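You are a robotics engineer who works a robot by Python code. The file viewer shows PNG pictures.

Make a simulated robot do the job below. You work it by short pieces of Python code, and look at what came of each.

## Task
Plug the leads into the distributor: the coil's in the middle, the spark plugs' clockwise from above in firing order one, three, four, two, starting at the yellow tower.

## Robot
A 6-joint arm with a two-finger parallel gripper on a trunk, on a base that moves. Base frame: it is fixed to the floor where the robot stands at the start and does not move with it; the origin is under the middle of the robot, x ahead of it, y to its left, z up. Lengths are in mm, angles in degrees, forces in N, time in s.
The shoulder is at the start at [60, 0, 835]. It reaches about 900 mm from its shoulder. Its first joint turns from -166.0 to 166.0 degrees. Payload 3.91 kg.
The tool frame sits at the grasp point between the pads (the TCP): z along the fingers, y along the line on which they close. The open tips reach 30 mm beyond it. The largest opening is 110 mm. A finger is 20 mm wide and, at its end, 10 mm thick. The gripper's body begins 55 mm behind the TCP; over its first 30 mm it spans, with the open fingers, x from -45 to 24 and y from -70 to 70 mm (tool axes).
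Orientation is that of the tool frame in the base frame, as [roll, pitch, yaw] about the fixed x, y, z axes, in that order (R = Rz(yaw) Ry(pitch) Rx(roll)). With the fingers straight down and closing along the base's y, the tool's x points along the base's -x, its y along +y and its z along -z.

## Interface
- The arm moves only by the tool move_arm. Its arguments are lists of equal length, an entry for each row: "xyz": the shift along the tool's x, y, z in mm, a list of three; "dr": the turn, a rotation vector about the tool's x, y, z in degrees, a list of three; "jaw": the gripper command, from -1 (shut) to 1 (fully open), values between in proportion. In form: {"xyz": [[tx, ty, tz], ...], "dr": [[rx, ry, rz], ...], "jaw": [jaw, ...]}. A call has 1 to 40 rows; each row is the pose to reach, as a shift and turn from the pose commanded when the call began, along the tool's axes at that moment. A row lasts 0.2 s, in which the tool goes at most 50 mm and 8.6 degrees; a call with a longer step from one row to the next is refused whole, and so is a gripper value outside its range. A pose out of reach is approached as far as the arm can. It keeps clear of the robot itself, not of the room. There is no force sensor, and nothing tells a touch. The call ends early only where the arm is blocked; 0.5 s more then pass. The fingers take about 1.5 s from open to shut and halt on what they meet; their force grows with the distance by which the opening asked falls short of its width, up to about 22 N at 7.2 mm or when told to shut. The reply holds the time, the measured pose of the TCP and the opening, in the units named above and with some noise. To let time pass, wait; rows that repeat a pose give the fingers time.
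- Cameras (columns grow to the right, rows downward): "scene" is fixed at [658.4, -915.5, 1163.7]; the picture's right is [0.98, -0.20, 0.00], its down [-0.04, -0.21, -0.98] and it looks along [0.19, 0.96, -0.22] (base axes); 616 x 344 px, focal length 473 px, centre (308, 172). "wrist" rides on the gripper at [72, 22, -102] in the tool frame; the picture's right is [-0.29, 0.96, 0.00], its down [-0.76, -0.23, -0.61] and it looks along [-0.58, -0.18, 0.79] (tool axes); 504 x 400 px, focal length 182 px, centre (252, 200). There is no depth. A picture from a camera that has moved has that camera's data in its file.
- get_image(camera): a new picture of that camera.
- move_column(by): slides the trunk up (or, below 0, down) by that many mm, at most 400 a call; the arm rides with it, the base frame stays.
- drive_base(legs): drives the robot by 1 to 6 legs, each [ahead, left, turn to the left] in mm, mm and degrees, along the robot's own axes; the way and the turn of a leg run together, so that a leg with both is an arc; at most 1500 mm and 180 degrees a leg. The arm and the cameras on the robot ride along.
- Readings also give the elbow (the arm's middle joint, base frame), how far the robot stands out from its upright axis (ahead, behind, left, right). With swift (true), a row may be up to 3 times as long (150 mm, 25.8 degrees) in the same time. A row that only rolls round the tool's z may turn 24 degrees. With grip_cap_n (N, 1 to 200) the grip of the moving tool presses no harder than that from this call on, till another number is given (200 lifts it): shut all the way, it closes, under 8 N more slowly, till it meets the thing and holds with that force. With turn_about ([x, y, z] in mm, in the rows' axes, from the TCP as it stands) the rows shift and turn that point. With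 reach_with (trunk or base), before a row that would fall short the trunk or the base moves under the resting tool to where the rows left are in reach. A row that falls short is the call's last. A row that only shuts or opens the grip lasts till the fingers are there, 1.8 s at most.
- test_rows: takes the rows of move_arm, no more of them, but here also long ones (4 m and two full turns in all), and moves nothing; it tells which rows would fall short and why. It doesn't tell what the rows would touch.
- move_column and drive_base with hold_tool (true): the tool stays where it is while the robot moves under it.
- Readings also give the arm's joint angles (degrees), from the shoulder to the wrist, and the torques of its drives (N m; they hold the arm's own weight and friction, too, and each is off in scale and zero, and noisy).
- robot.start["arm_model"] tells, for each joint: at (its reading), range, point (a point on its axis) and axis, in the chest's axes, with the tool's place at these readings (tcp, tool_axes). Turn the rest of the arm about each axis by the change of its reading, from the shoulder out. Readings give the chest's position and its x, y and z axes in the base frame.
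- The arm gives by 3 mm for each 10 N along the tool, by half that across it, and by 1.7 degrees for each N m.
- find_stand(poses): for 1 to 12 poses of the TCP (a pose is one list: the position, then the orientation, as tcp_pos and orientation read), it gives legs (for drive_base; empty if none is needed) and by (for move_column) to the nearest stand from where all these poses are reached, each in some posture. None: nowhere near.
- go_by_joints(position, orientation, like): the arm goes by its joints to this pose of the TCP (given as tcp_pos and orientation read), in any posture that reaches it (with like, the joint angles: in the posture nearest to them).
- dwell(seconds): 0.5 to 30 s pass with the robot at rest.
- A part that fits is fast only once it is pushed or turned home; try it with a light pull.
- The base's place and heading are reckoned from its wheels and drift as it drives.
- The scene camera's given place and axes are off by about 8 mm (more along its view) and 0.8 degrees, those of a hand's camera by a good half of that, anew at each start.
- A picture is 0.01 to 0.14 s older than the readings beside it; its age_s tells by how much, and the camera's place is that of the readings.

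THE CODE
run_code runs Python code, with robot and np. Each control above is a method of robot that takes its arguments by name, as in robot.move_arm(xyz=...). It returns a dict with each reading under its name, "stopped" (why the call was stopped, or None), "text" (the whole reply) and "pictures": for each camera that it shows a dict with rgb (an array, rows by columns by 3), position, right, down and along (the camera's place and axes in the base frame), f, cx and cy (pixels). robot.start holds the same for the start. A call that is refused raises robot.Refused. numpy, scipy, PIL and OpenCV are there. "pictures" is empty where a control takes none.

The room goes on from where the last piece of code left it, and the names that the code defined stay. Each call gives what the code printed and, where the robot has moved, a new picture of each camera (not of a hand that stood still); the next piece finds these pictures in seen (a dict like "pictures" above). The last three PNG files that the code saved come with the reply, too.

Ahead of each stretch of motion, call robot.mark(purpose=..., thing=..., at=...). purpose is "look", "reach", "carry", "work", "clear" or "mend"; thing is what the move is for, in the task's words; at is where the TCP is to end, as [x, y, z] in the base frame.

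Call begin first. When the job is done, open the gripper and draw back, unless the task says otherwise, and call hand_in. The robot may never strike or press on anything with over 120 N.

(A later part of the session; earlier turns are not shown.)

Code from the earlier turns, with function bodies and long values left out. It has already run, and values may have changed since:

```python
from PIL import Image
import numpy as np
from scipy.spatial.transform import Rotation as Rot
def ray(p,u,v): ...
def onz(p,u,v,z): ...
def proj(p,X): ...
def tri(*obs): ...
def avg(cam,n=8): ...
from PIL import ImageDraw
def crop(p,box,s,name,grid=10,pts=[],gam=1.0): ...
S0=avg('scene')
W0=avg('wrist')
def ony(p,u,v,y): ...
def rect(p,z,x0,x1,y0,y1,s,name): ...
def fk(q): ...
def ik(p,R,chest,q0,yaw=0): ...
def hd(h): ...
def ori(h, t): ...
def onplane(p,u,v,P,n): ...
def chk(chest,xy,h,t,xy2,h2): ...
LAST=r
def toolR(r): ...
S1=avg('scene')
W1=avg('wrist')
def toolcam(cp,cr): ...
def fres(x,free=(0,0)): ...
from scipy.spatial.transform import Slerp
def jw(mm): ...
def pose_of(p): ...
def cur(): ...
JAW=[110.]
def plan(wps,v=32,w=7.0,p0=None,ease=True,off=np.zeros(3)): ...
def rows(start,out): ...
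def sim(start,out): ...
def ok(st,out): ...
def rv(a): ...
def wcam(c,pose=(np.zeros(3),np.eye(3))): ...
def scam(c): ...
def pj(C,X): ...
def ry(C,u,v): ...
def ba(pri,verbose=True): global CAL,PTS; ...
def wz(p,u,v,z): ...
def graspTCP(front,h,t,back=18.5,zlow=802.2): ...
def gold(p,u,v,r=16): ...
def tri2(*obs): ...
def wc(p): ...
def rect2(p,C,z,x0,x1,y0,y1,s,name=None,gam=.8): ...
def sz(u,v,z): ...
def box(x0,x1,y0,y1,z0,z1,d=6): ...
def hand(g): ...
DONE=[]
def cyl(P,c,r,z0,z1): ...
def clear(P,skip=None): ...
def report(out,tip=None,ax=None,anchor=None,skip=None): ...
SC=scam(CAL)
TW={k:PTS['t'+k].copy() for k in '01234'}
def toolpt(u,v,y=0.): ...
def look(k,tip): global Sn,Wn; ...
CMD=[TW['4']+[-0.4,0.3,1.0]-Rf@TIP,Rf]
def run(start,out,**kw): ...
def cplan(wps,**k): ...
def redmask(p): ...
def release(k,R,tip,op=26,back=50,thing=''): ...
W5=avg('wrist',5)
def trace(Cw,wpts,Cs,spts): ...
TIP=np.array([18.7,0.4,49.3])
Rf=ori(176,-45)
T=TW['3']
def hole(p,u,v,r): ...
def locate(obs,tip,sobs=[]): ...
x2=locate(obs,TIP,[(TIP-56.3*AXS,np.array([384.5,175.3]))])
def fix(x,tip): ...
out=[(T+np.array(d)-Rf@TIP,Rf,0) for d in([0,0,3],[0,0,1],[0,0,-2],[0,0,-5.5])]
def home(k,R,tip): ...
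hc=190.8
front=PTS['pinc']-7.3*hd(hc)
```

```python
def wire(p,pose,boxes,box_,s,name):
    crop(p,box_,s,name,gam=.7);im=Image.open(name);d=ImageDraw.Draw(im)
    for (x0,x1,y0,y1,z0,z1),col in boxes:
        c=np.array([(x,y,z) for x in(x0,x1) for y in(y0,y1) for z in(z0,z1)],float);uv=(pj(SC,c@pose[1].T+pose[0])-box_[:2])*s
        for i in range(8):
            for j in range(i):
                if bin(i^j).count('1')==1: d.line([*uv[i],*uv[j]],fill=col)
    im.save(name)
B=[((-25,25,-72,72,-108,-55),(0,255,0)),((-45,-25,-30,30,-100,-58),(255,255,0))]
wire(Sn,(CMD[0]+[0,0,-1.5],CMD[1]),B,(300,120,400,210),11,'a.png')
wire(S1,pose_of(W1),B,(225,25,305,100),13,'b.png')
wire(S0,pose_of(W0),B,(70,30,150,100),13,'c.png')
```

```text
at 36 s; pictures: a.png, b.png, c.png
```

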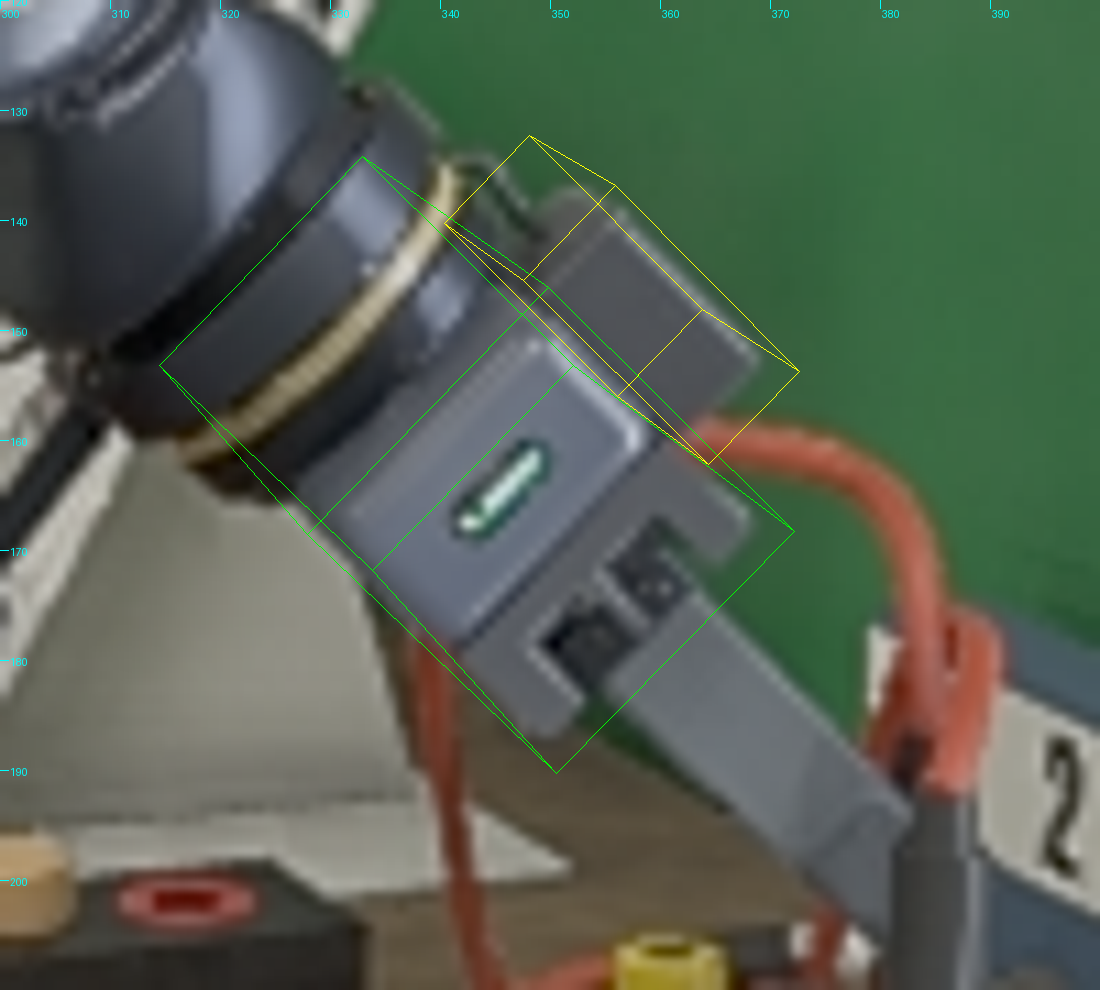

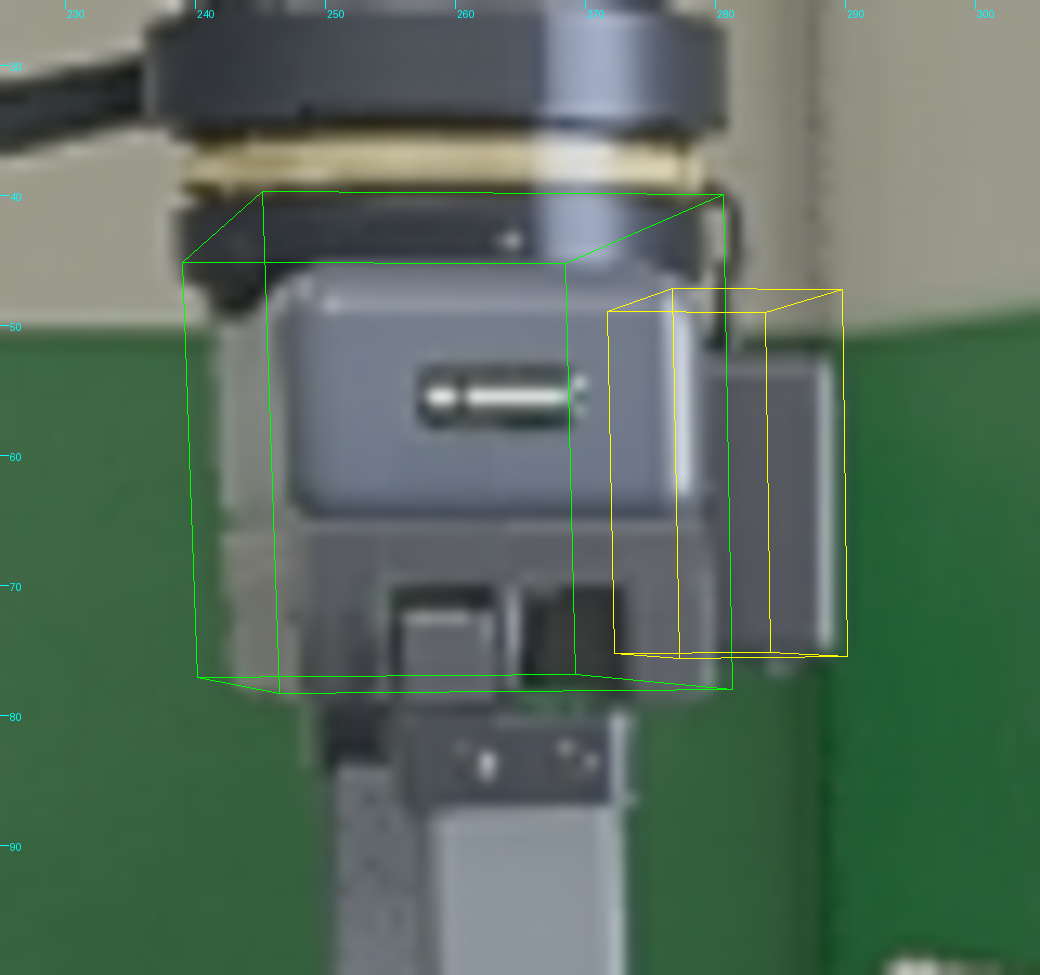

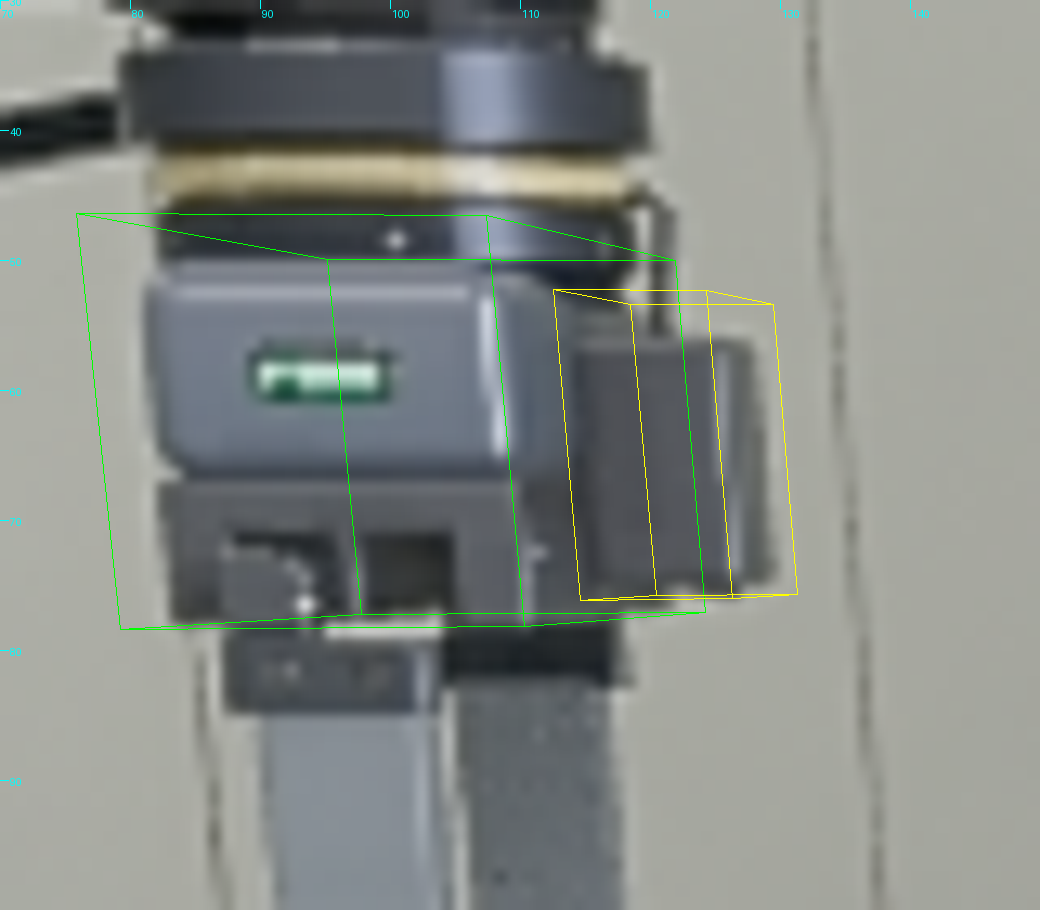

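```python
def hand(g):
    g=max(g,16)/2
    F=[box(-10,10,g,g+10,12,30,3),box(-10,10,-g-10,-g,12,30,3),box(-10,10,g,g+13.5,-45,12,3),box(-10,10,-g-13.5,-g,-45,12,3)]
    B=[box(-14,14,-g-14,g+14,-55,-45),box(-24,24,-58,58,-102,-55),box(-45,-24,-22,22,-95,-58),box(-36,36,-36,36,-200,-102,10),box(62,105,0,45,-135,-92)]
    return np.vstack(F),np.vstack(B)
release('3',Rf,TIP,back=55,thing='spark plug lead 3')
W8=avg('wrist',4);S8=avg('scene',6)
crop(S8,(310,130,430,245),9,'b.png',gam=0.7)
crop(W8,(170,20,450,240),5,'c.png',gam=0.7)
CMD[0]=CMD[0]+[0,1.5,0.5]
Pg,Rg=graspTCP(front,190.5,22,back=22.5,zlow=801.8)
st,out=cplan([((862,-185,975),ori(182,-28),32),((850,-255,915),ori(189,2),34),(Pg+[0,0,32],ori(190.5,19),34),(Pg+[0,0,9],Rg,34)],v=28,w=7)
out+=[(Pg+[0,0,2],Rg,34),(Pg,Rg,34)]
report(out)
robot.mark(purpose='reach',thing='coil lead',at=Pg.round().tolist())
if ok(st,out):
    run(st,out)
    W9=avg('wrist',5);S9=avg('scene',6)
    crop(W9,(200,120,310,240),9,'a.png',gam=0.8)
```

```text
t 37.5 stopped None tcp [ 893.75 -138.81  993.17] err [0.04 0.74 0.12] [0.06 0.15 0.14] grip 25.7 q [-9.3, 19.1, 0.0, 74.3, -13.3, 43.2, 18.9] tq [0.04, -13.29, 0.43, -7.94, -0.31, -0.65, 0.02]
[ -8  19  74 -11  45  16] fing 24 body 94 
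[-6 19 73 -6 51  9] fing 33 body 96 
[-3 20 71 -1 58  2] fing 34 body 97 
[ 0 22 68  1 65 -3] fing 29 body 93 
[ 2 24 65  2 72 -6] fing 26 body 82 
[  4  28  61   2  78 -10] fing 38 body 71 
[  5  31  57   1  85 -13] fing 46 body 64 
[  6  35  54   0  91 -15] fing 55 body 60 
[  6  40  50  -2  96 -16] fing 59 body 48 
[  6  44  46  -4 102 -16] fing 55 body 35 
[  6  49  42  -5 107 -17] fing 34 body 25 
[  5  51  42  -6 107 -17] fing 18 body 17 
[  5  52  42  -6 108 -17] fing 10 body 14 
[  5  52  42  -6 107 -16] fing 3 body 12 
[  5  52  43  -6 106 -16] fing 1 body 11 
test: every row is in reach
t 41.4 stopped None tcp [ 852.14 -265.31  833.16] err [-0.34 -0.79 -0.2 ] [0.29 0.17 0.01] grip 34.2 q [5.2, 52.1, 0.0, 42.7, -5.8, 106.4, -16.6] tq [0.23, -21.08, 0.6, -6.71, -0.13, 0.58, -0.02]
at 41 s; pictures: scene, wrist, b.png, c.png, a.png
```

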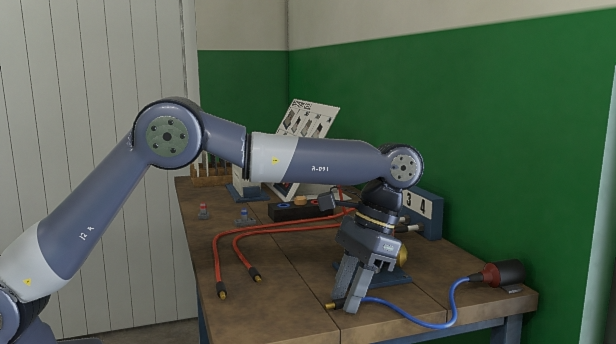

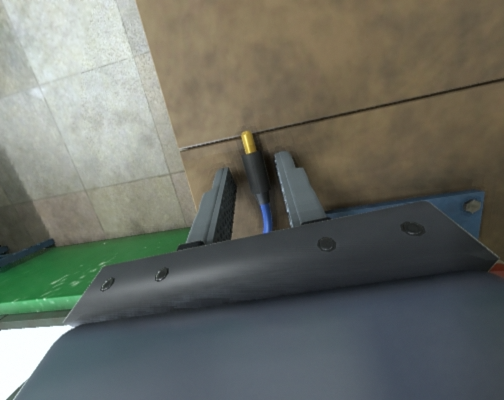

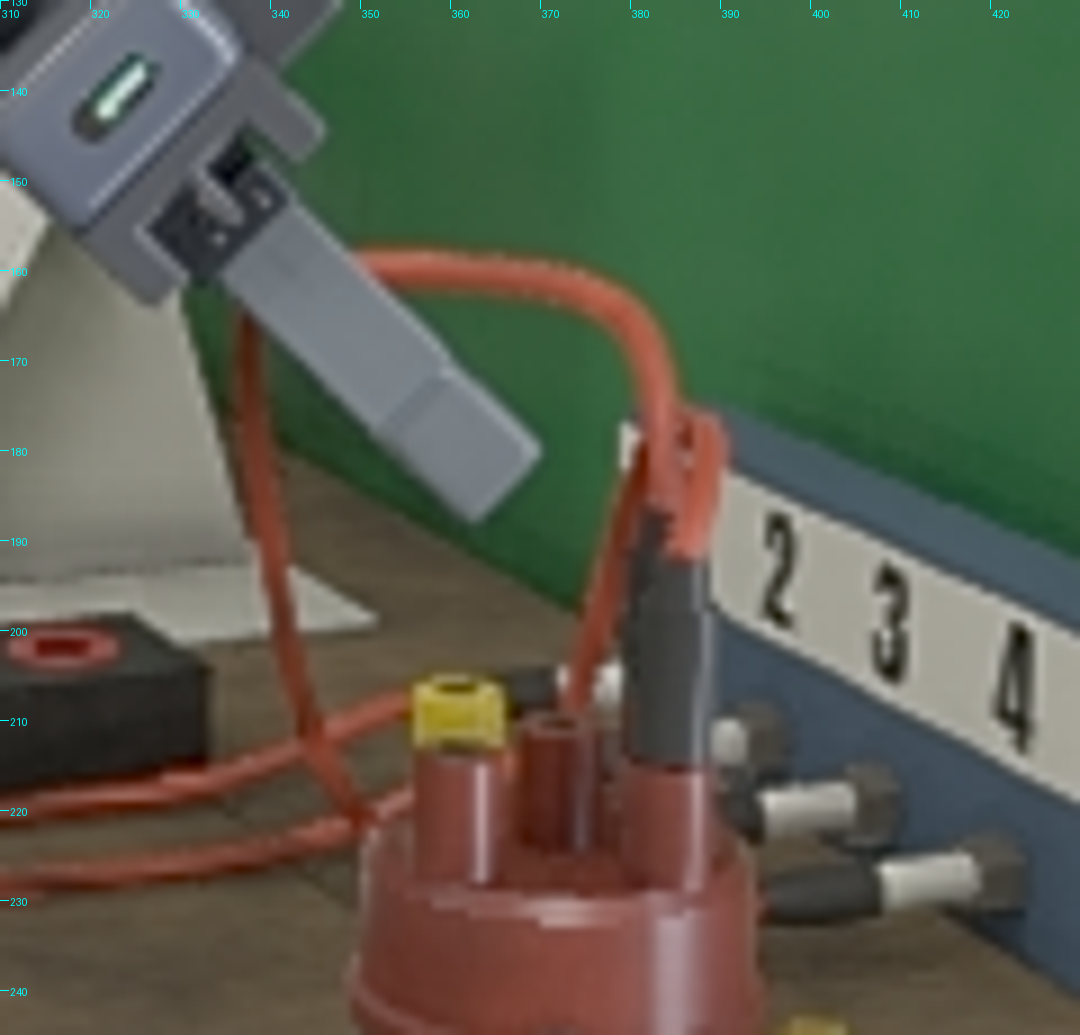

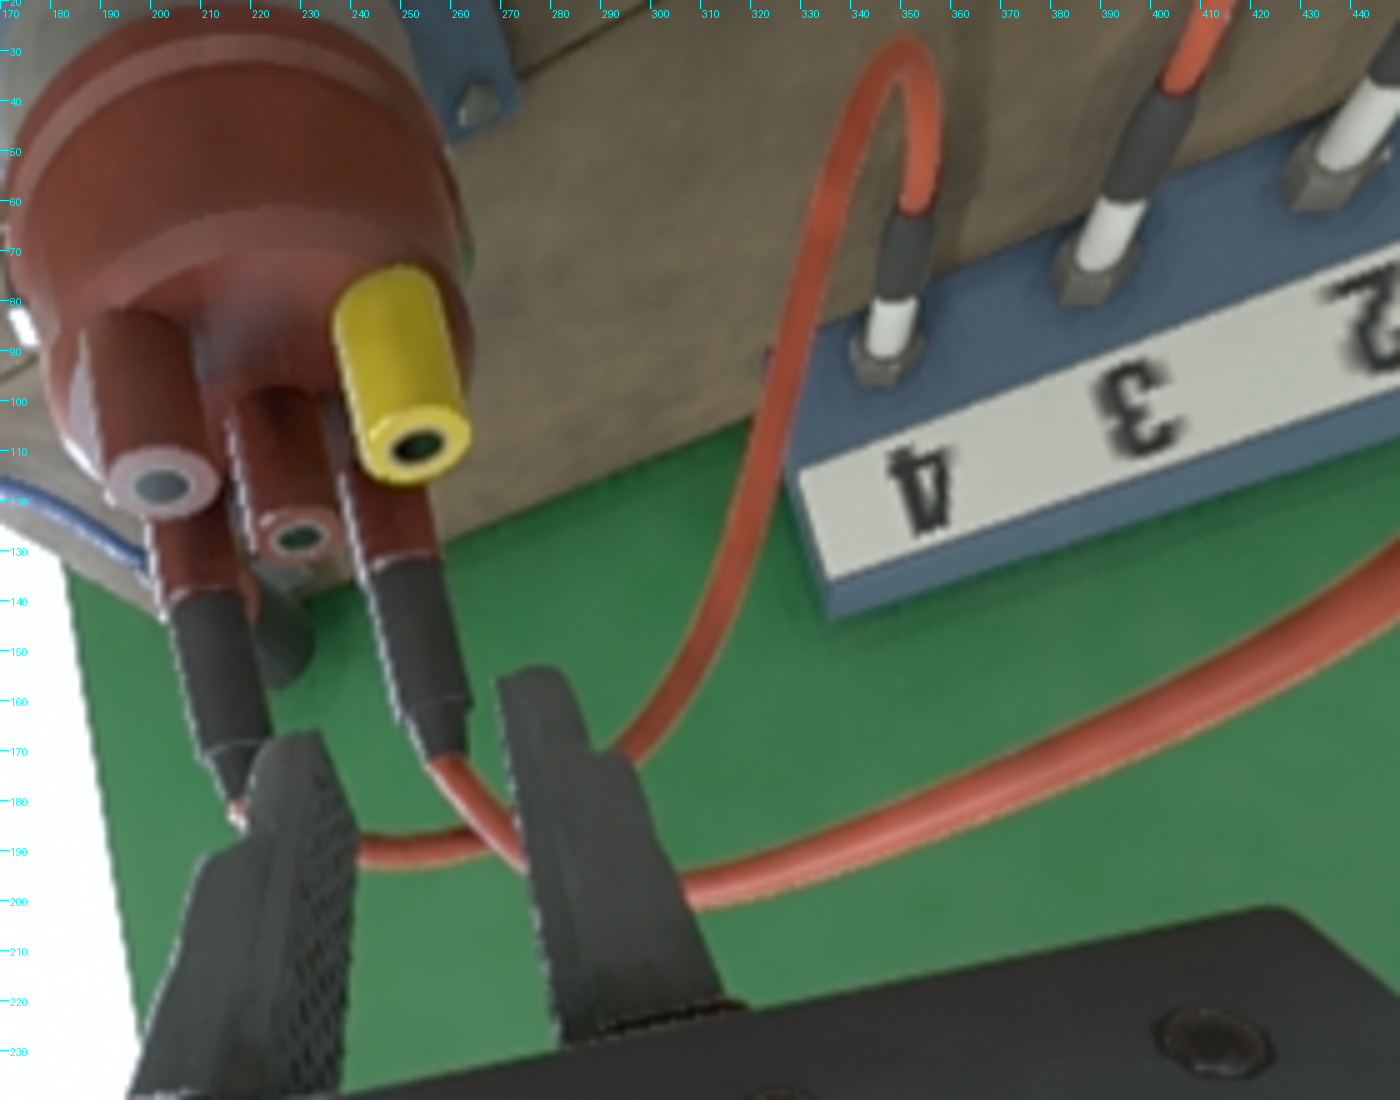

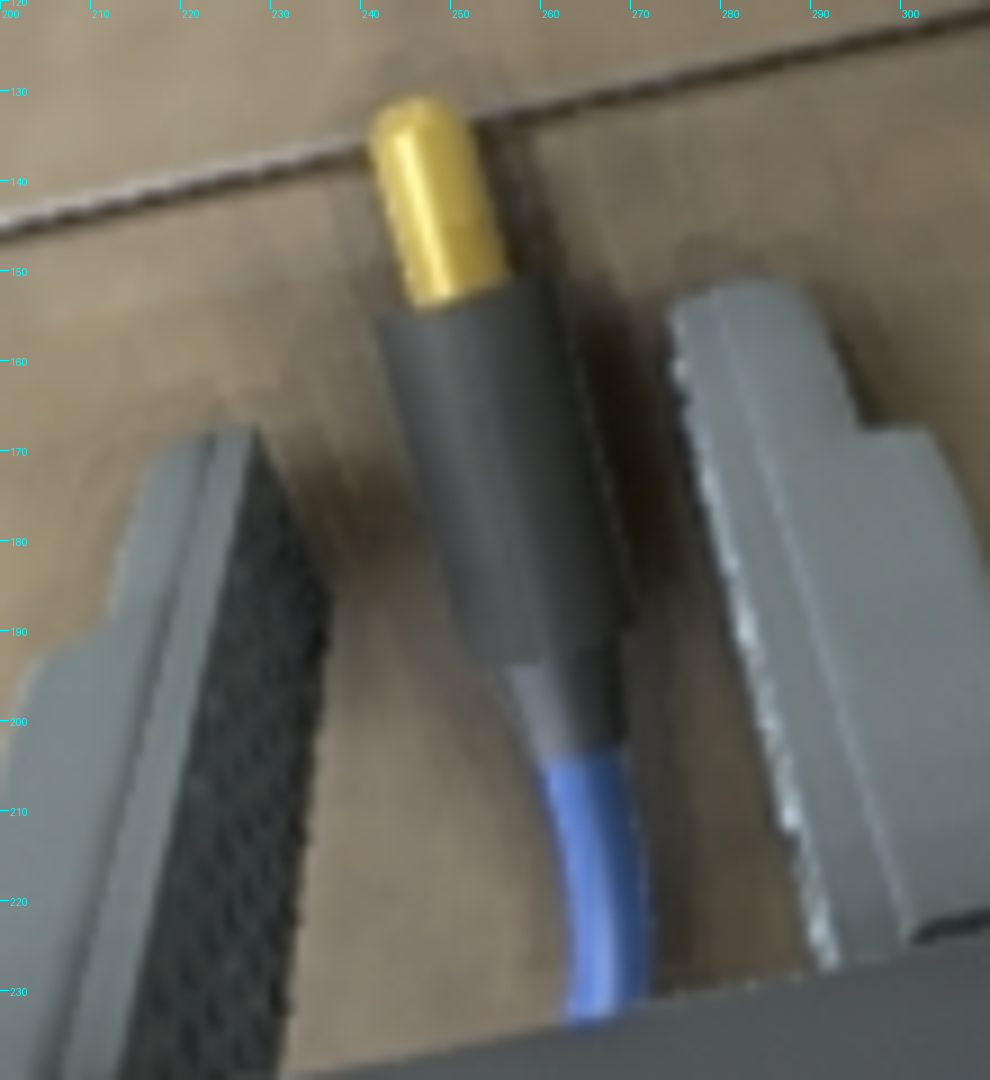

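```python
run(tuple(CMD),[(Pg,Rg,0)])
W10=avg('wrist',5)
crop(W10,(200,120,310,240),9,'a.png',gam=0.8)
def trace(Cw,wpts,Cs,spts):
    sp=np.array(spts,float);t=np.linspace(0,len(sp)-1,200);sp=np.stack([np.interp(t,range(len(sp)),sp[:,i]) for i in(0,1)],1)
    for w in wpts:
        c=[tri2((Cw,*w),(Cs,*s)) for s in sp];er=np.array([sum(a[1]) for a in c])
        idx=[i for i in range(len(er)) if er[i]<3 and er[i]<=er[max(0,i-8):i+9].min()];print(w,[c[i][0].round().tolist() for i in idx[::2]])
trace(wc(W8),[(260,173),(272,190),(310,198),(350,188),(400,166),(448,135)],SC,[(384,186),(383,175),(380,166),(374,161.5),(362,159.5),(350,159),(342,160),(338,166),(338.5,180),(341,198),(344,211),(350,221)])
crop(W8,(300,0,504,240),4,'c.png',gam=0.7)
```

```text
t 42.2 stopped None tcp [ 851.99 -264.77  833.42] err [-0.5  -0.25  0.06] [0.31 0.24 0.  ] grip 14.4 q [5.1, 52.1, 0.0, 42.7, -5.8, 106.5, -16.6] tq [1.07, -19.43, 0.4, -6.25, -0.31, 0.57, -0.08]
(260, 173) [[954.0, -143.0, 963.0]]
(272, 190) [[954.0, -135.0, 982.0]]
(310, 198) [[950.0, -103.0, 999.0]]
(350, 188) [[917.0, -79.0, 1001.0], [914.0, -79.0, 1001.0], [906.0, -81.0, 1002.0]]
(400, 166) [[950.0, -30.0, 990.0], [911.0, -49.0, 995.0]]
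(448, 135) [[1013.0, 51.0, 961.0]]
at 42 s; pictures: scene, wrist, a.png, c.png
```

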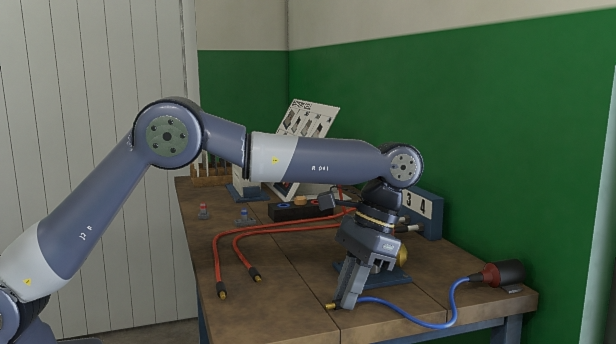

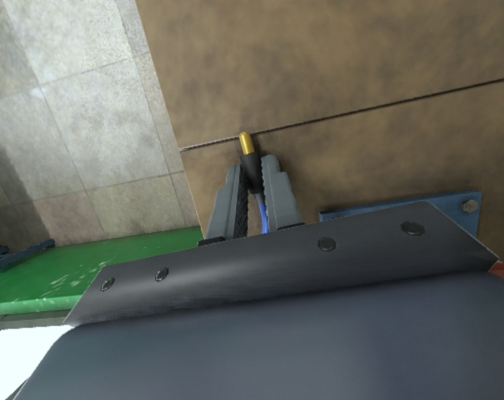

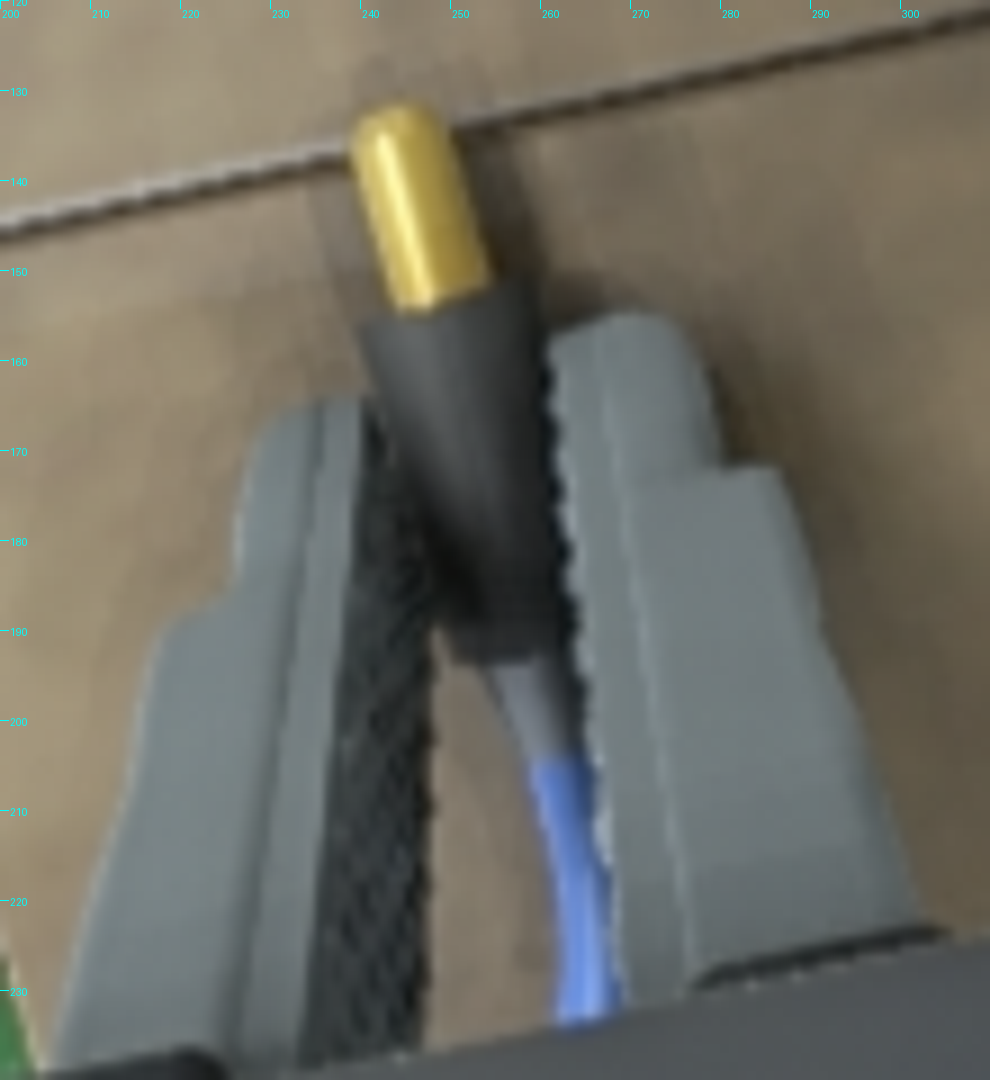

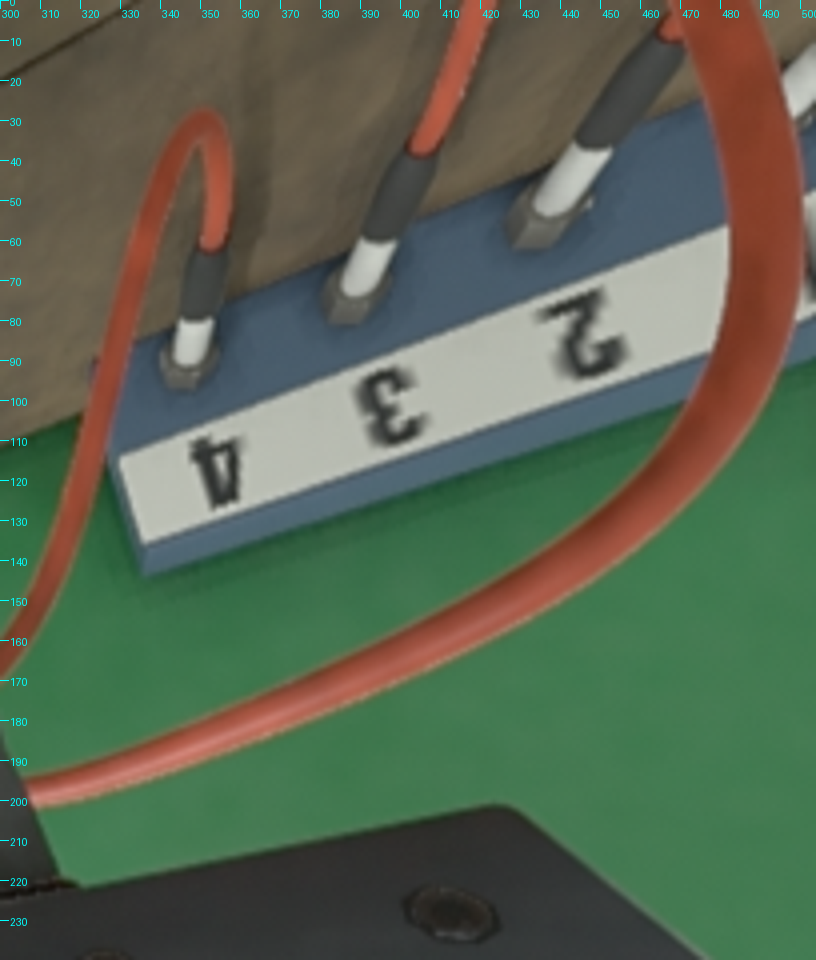

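```python
def inhand(uvs,z,pose):
    C=wcam(CAL,pose);o_=[]
    for uv in uvs:
        o,d=ry(C,*uv);X=o+d*(z-o[2])/d[2];o_.append(pose[1].T@(X-pose[0]))
    return np.array(o_)
H=inhand([(244.2,131.3),(249.3,153),(262.4,204.3)],808.1,(Pg,Rg));print(H,np.linalg.norm(H[0]-H[2]),np.linalg.norm(H[0]-H[1]))
AXS=np.array([np.cos(np.radians(22)),0,np.sin(np.radians(22))]);TIP=H[0]-0.4*AXS;print(TIP,(H[0]-H[2])/np.linalg.norm(H[0]-H[2]),AXS)
Rf=ori(164,-68);T=TW['0'];JAW[0]=0
t0=Pg+Rg@TIP;print(t0)
st,out=cplan([(t0+[6,-1,35],ori(189,15),0),((848,-255,900),ori(182,-15),0),((878,-205,948),ori(172,-45),0),((908,-160,945),ori(165,-65),0),(T+[-5,1.4,12],Rf,0),(T+[0,0,6],Rf,0)],v=22,w=6.5,off=TIP)
report(out,TIP,AXS,np.array([1066.9,-255.6,822.4]));print(ok(st,out))
```

```text
[[ 28.59   0.75  38.8 ]
 [ 14.22   0.22  32.99]
 [-23.63  -0.37  17.7 ]] 56.32866952542571 15.510034650409143
[28.22  0.75 38.65] [0.93 0.02 0.37] [0.93 0.   0.37]
[ 812.38 -271.19  808.1 ]
[  6  51  43  -6 106 -16] fing 11 body 16 tip [ 814. -272.  817.] plug 9 span 197
[  6  48  43  -5 105 -16] fing 31 body 25 tip [ 816. -272.  834.] plug 27 span 195
[  7  45  45  -3 101 -15] fing 51 body 35 tip [ 821. -272.  851.] plug 45 span 195
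[  7  41  48  -2  96 -14] fing 65 body 45 tip [ 826. -270.  864.] plug 60 span 195
[  7  37  52   0  90 -13] fing 62 body 58 tip [ 833. -266.  876.] plug 67 span 197
[  7  34  55   1  84 -11] fing 58 body 63 tip [ 839. -262.  886.] plug 63 span 200
[  7  30  59   2  78 -10] fing 54 body 70 tip [ 846. -257.  897.] plug 62 span 204
[ 7 27 63  2 72 -8] fing 55 body 78 tip [ 852. -251.  908.] plug 64 span 211
[ 6 23 66  1 65 -5] fing 55 body 88 tip [ 858. -242.  920.] plug 63 span 221
[ 4 20 70  0 59 -1] fing 51 body 98 tip [ 863. -232.  933.] plug 57 span 231
[ 2 17 74 -3 52  5] fing 45 body 103 tip [ 869. -220.  942.] plug 50 span 241
[-1 15 78 -8 44 12] fing 38 body 106 tip [ 876. -209.  948.] plug 43 span 248
[ -4  14  82 -17  37  23] fing 33 body 105 tip [ 883. -196.  948.] plug 31 span 251
[ -8  14  86 -32  31  40] fing 31 body 103 tip [ 891. -180.  947.] plug 21 span 254
[-11  15  88 -52  28  61] fing 29 body 97 tip [ 901. -166.  946.] plug 19 span 256
[-14  17  90 -71  28  81] fing 22 body 85 tip [ 914. -157.  942.] plug 16 span 253
[-14  19  90 -79  29  90] fing 11 body 71 tip [ 925. -155.  933.] plug 5 span 242
[-14  20  90 -80  28  91] fing 8 body 65 tip [ 928. -156.  928.] plug 1 span 236
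test: every row is in reach
True
at 42 s; pictures: scene, wrist
```

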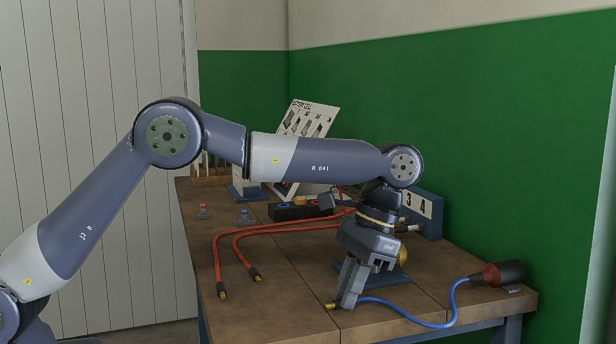

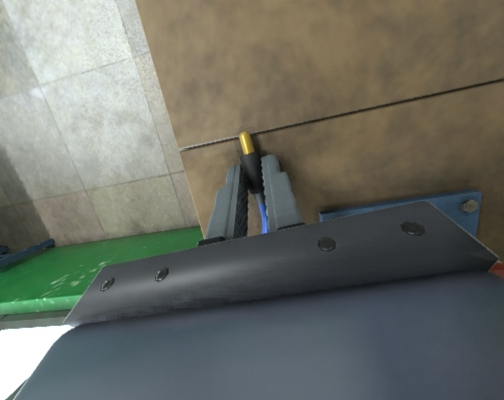

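```python
def tplan(wps,off=np.zeros(3),v=26,w=7,jq=11,vend=None,dend=45):
    st,dense=plan(wps,p0=tuple(CMD),v=4,w=1.2,ease=False,off=off)
    dense=[(st[0],st[1],JAW[0])]+dense
    q=np.array(LAST['joint angles']);ch=np.array(LAST['chest position']);Q=[]
    for p,R,g in dense: q,_=ik(p,R,ch,q);Q.append(q)
    P=np.array([p+R@off for p,R,g in dense]);Pt=np.array([p for p,R,g in dense]);rr=Rot.from_matrix(np.array([R for p,R,g in dense]));G=[g for p,R,g in dense]
    dl=np.maximum(np.linalg.norm(np.diff(P,axis=0),axis=1),np.linalg.norm(np.diff(Pt,axis=0),axis=1));rem=dl[::-1].cumsum()[::-1];don=dl.cumsum()
    vv=np.minimum(v,np.minimum(np.sqrt(2*7*don)+1,np.sqrt(2*(vend or 4)*rem)+.5))
    dt=np.maximum.reduce([dl/vv,np.degrees((rr[1:]*rr[:-1].inv()).magnitude())/w,np.abs(np.diff(Q,axis=0)).max(1)/jq,np.full(len(dl),1e-4)])
    t=np.r_[0,dt.cumsum()];n=int(np.ceil(t[-1]));u=np.clip(np.arange(1,n+1)/n*t[-1],0,t[-1]);sl=Slerp(t,rr)
    return st,[(np.array([np.interp(x,t,Pt[:,i]) for i in range(3)]),sl(x).as_matrix(),float(np.interp(x,t,G))) for x in u]
st,out=tplan([(t0+[6,-1,35],ori(189,15),0),((848,-255,900),ori(182,-15),0),((878,-205,948),ori(172,-45),0),((908,-160,945),ori(165,-65),0),(T+[-5,1.4,12],Rf,0),(T+[0,0,6],Rf,0)],off=TIP)
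report(out,TIP,AXS,np.array([1066.9,-255.6,822.4]))
robot.mark(purpose='carry',thing='coil lead',at=out[-1][0].round().tolist())
if ok(st,out):
    run(st,out);look('0',TIP)
    crop(Wn,(150,20,430,240),5,'c.png',gam=0.7)
```

```text
[  6  51  43  -6 106 -16] fing 12 body 17 tip [ 814. -272.  818.] plug 10 span 197
[  6  49  43  -5 105 -16] fing 30 body 24 tip [ 816. -272.  833.] plug 26 span 195
[  7  45  45  -3 101 -15] fing 52 body 35 tip [ 821. -272.  851.] plug 46 span 195
[  7  41  49  -2  95 -14] fing 65 body 46 tip [ 827. -270.  866.] plug 61 span 195
[  7  37  52   0  89 -12] fing 61 body 60 tip [ 834. -266.  878.] plug 66 span 197
[  7  33  56   1  83 -11] fing 56 body 65 tip [ 841. -260.  889.] plug 62 span 201
[ 7 29 60  2 76 -9] fing 54 body 73 tip [ 848. -255.  900.] plug 63 span 207
[ 6 25 64  2 69 -6] fing 56 body 82 tip [ 855. -247.  913.] plug 64 span 215
[ 5 22 68  1 62 -3] fing 54 body 94 tip [ 861. -237.  927.] plug 59 span 226
[ 3 18 72 -2 54  3] fing 47 body 102 tip [ 867. -225.  939.] plug 53 span 237
[ 0 16 77 -7 46  9] fing 40 body 105 tip [ 874. -212.  947.] plug 46 span 246
[ -3  14  81 -14  38  19] fing 34 body 105 tip [ 881. -200.  948.] plug 34 span 250
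[ -6  14  84 -24  34  30] fing 32 body 105 tip [ 887. -189.  948.] plug 26 span 252
[ -8  14  86 -33  31  41] fing 31 body 103 tip [ 892. -179.  947.] plug 21 span 254
[-10  14  87 -43  29  52] fing 31 body 100 tip [ 896. -172.  947.] plug 19 span 256
[-12  15  89 -53  28  62] fing 29 body 96 tip [ 901. -166.  946.] plug 19 span 256
[-13  16  90 -63  28  73] fing 27 body 92 tip [ 907. -161.  945.] plug 18 span 256
[-14  18  90 -73  28  83] fing 19 body 82 tip [ 916. -156.  940.] plug 13 span 250
[-14  19  90 -79  29  90] fing 12 body 72 tip [ 924. -155.  933.] plug 6 span 242
[-14  20  90 -80  28  91] fing 8 body 65 tip [ 928. -156.  928.] plug 1 span 236
test: every row is in reach
t 46.6 stopped None tcp [ 903.36 -149.35  968.6 ] err [-0.49  0.27 -0.1 ] [0.37 0.19 0.19] grip 14.4 q [-14.1, 19.9, 0.0, 89.7, -79.4, 27.7, 90.3] tq [-0.09, -13.72, 0.6, -7.91, -0.62, 0.03, -0.11]
tip-tower [-0.61  0.62  5.78] axis [-0.    0.01 -1.  ]
at 47 s; pictures: scene, wrist, a.png, b.png, c.png
```

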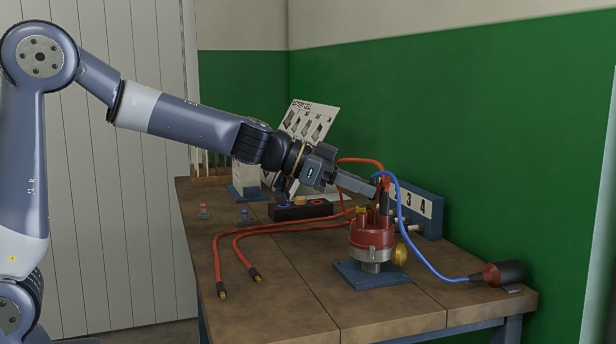

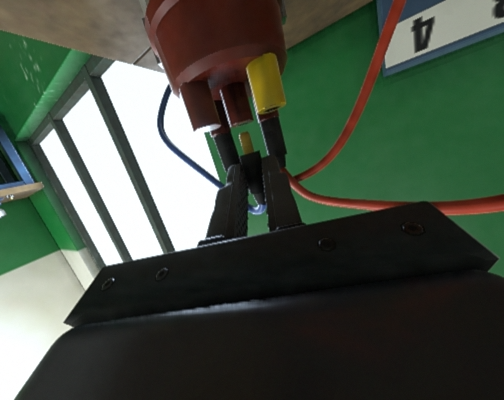

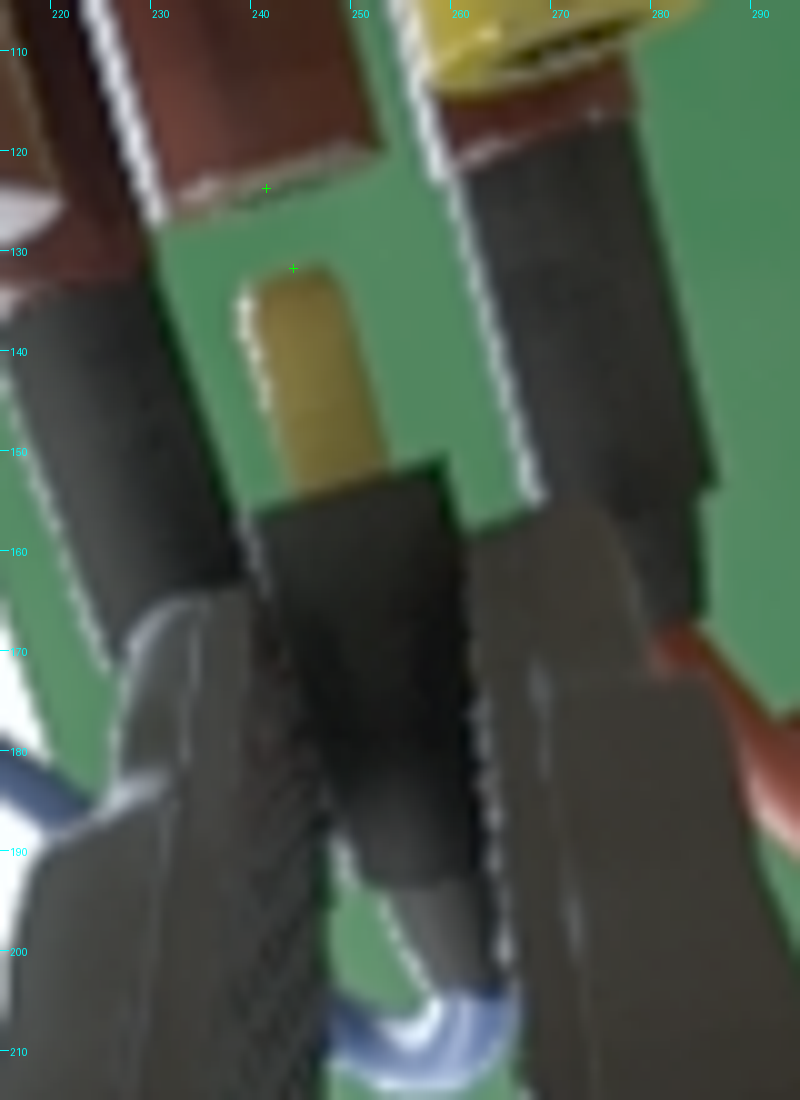

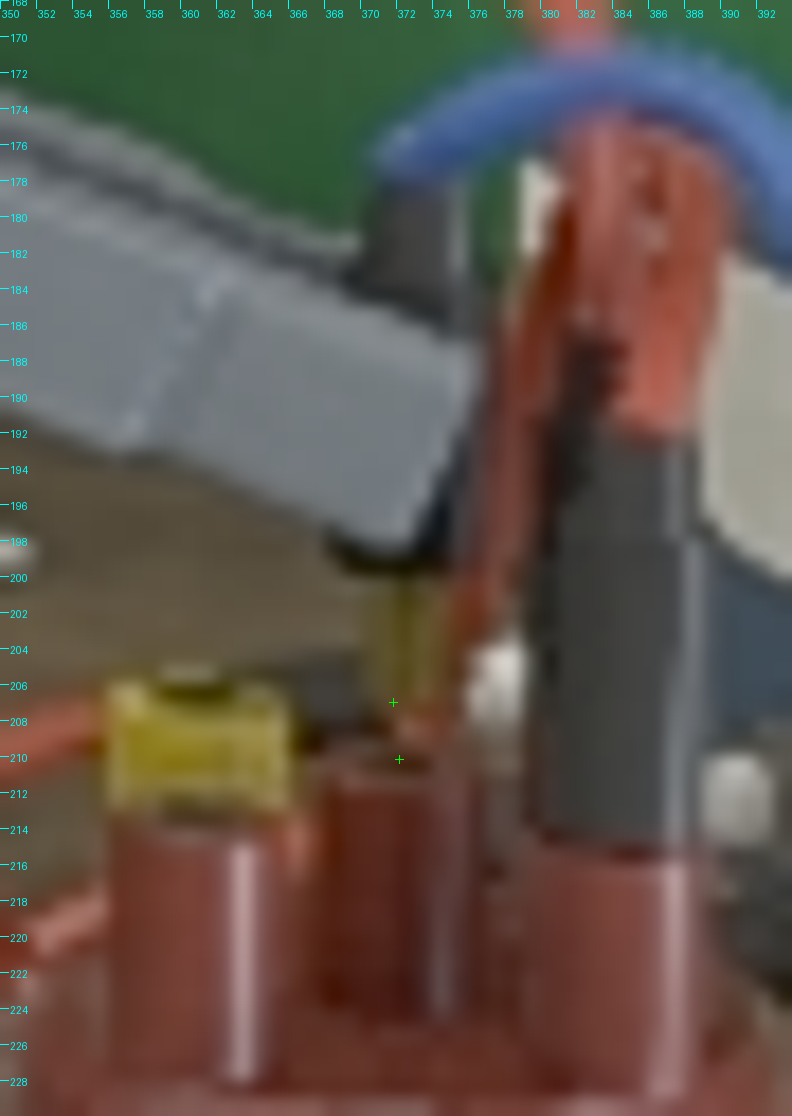

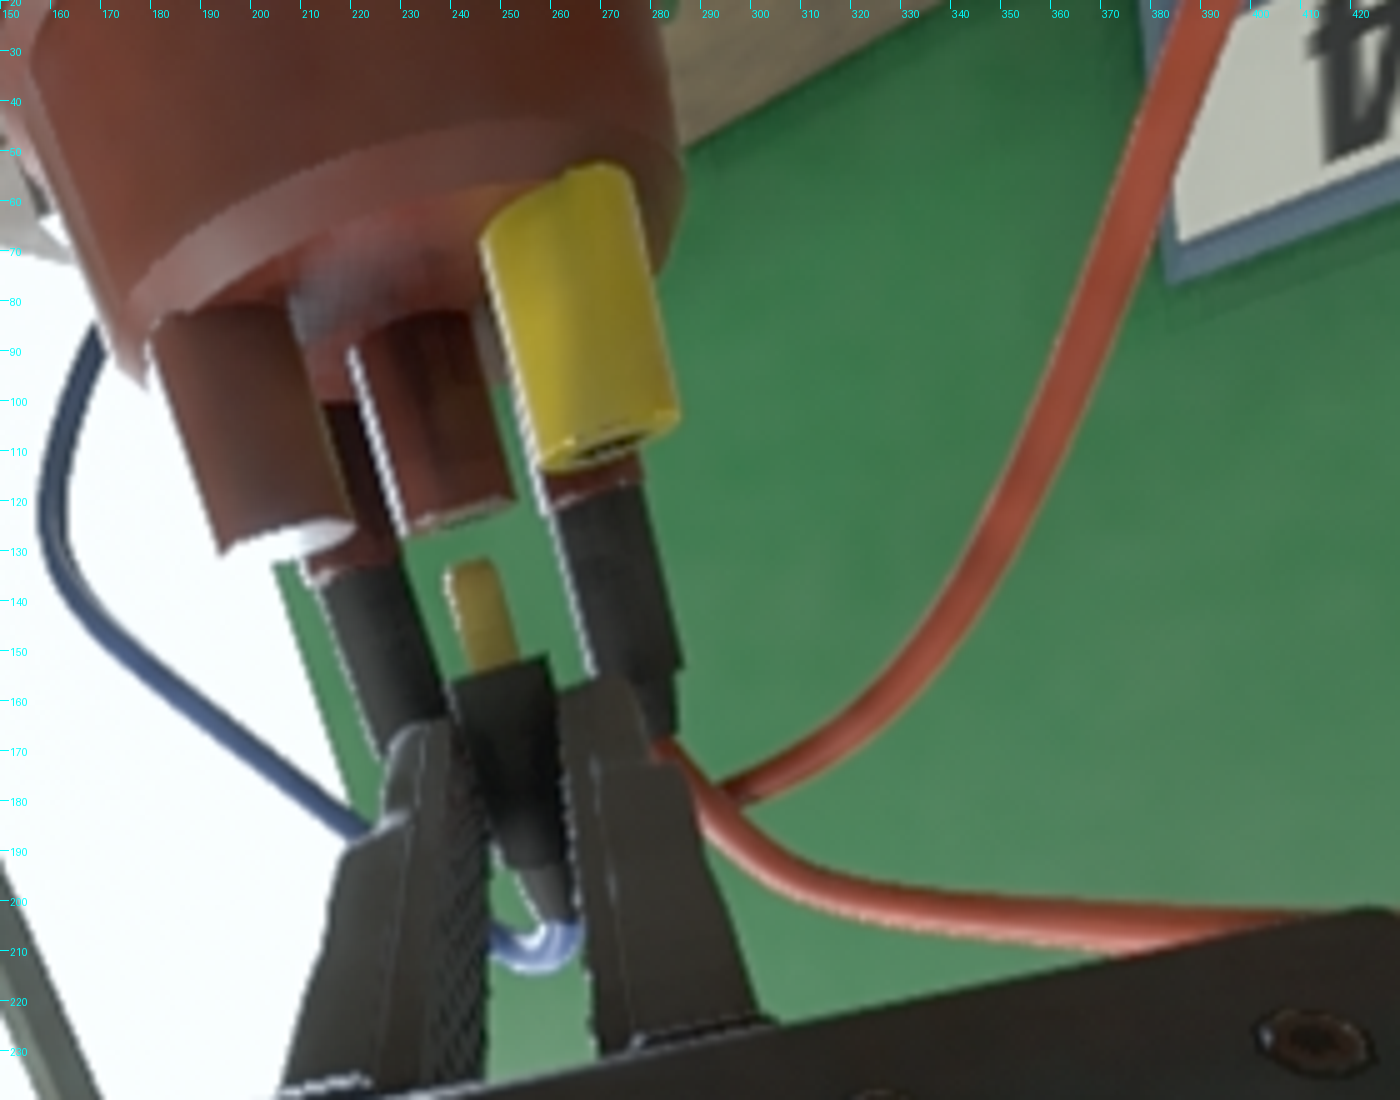

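```python
robot.mark(purpose='work',thing='coil lead',at=(T+[0,0,-16]-Rf@TIP).round().tolist())
out=[(T+np.array(d)-Rf@TIP,Rf,0) for d in([0,0,3],[0,0,0],[0,0,-3.5],[0,0,-7.5],[0,0,-12],[0,0,-16],[0,0,-19.5],[0,0,-22.5],[0,0,-24.5],[0,0,-25])]
run(tuple(CMD),out);look('0',TIP)
```

```text
t 48.8 stopped None tcp [ 903.31 -148.51  947.61] err [-0.55  1.11  9.91] [ 0.12 -1.03  0.25] grip 14.4 q [-14.3, 21.6, 0.0, 92.3, -90.1, 27.4, 101.9] tq [0.05, -1.52, 0.65, 2.39, 1.25, -0.28, -0.1]
tip-tower [  0.21   1.3  -14.66] axis [ 0.02  0.   -1.  ]
at 49 s; pictures: scene, wrist, a.png, b.png
```

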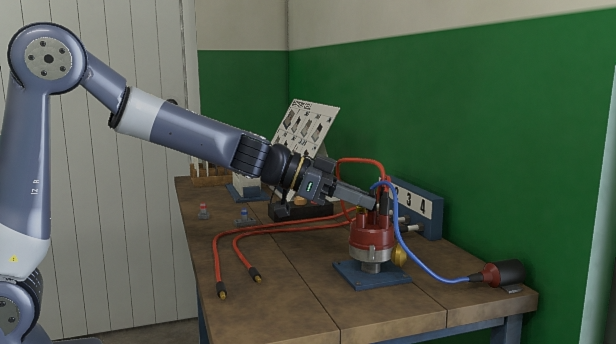

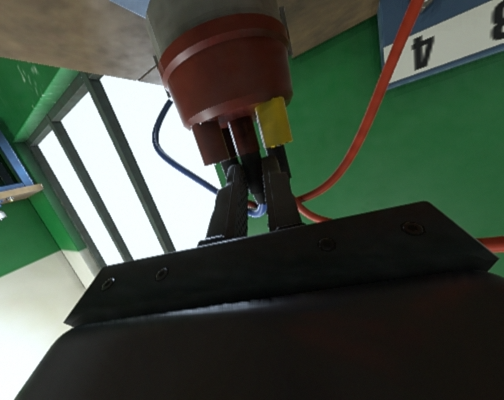

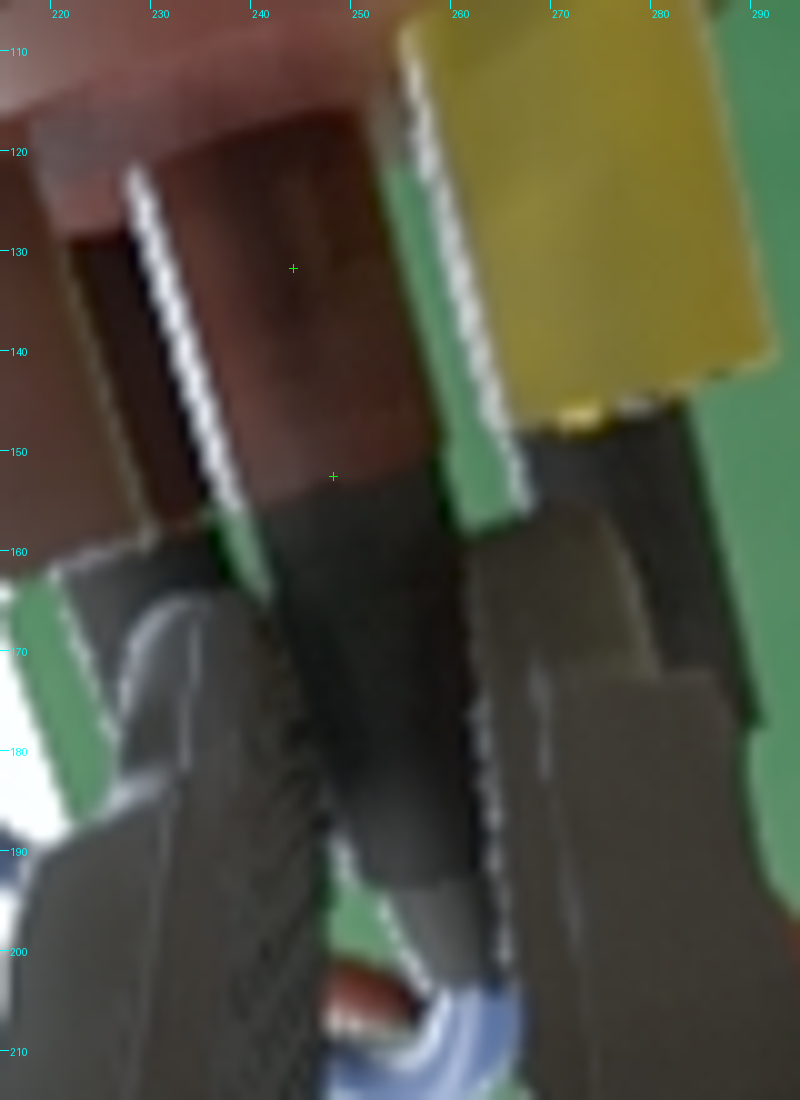

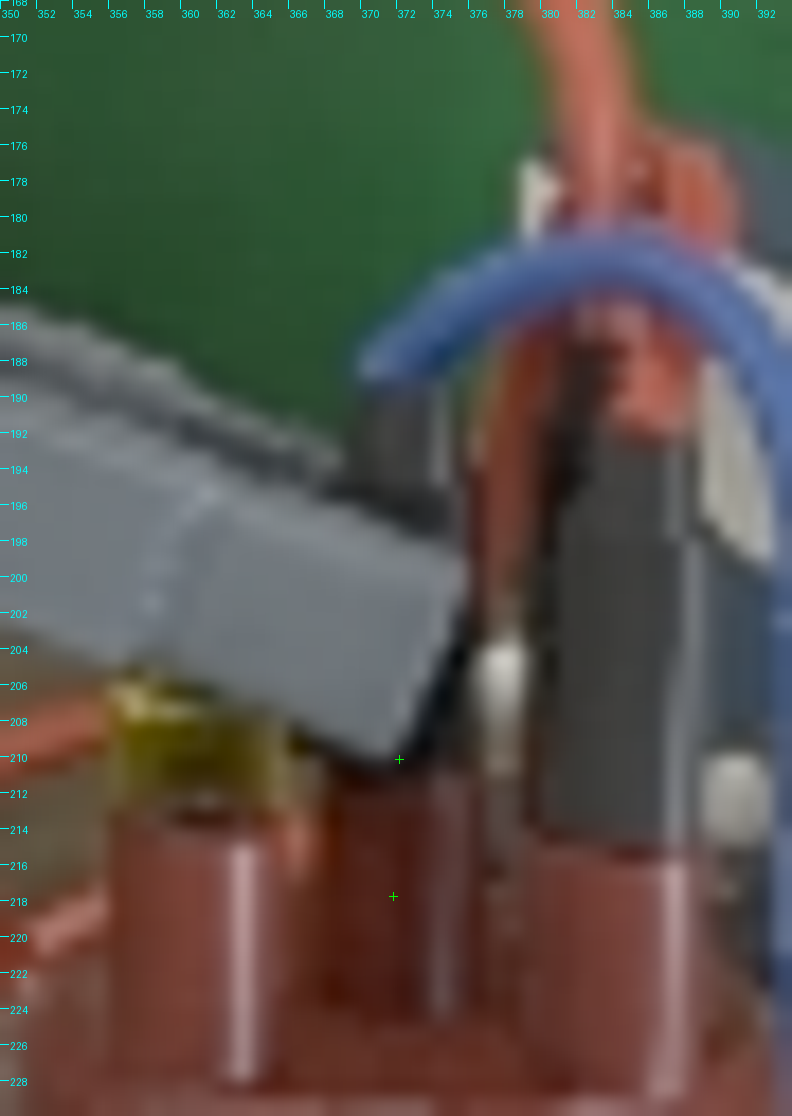

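```python
out=[(T+np.array(d)-Rf@TIP,Rf,0) for d in([0,0,-20.5],[0,0,-16],[0,0,-13.4])]
run(tuple(CMD),out);look('0',TIP)
crop(Sn,(200,140,480,310),5,'c.png',gam=0.7)
```

```text
t 49.7 stopped None tcp [ 903.63 -148.65  947.08] err [-0.22  0.96 -2.22] [0.38 0.36 0.28] grip 14.4 q [-14.2, 21.3, 0.0, 91.5, -85.3, 27.2, 97.1] tq [1.51, -16.16, 0.69, -9.77, -1.09, 0.42, -0.04]
tip-tower [ -0.44   1.35 -15.81] axis [-0.01  0.01 -1.  ]
at 50 s; pictures: scene, wrist, a.png, b.png, c.png
```

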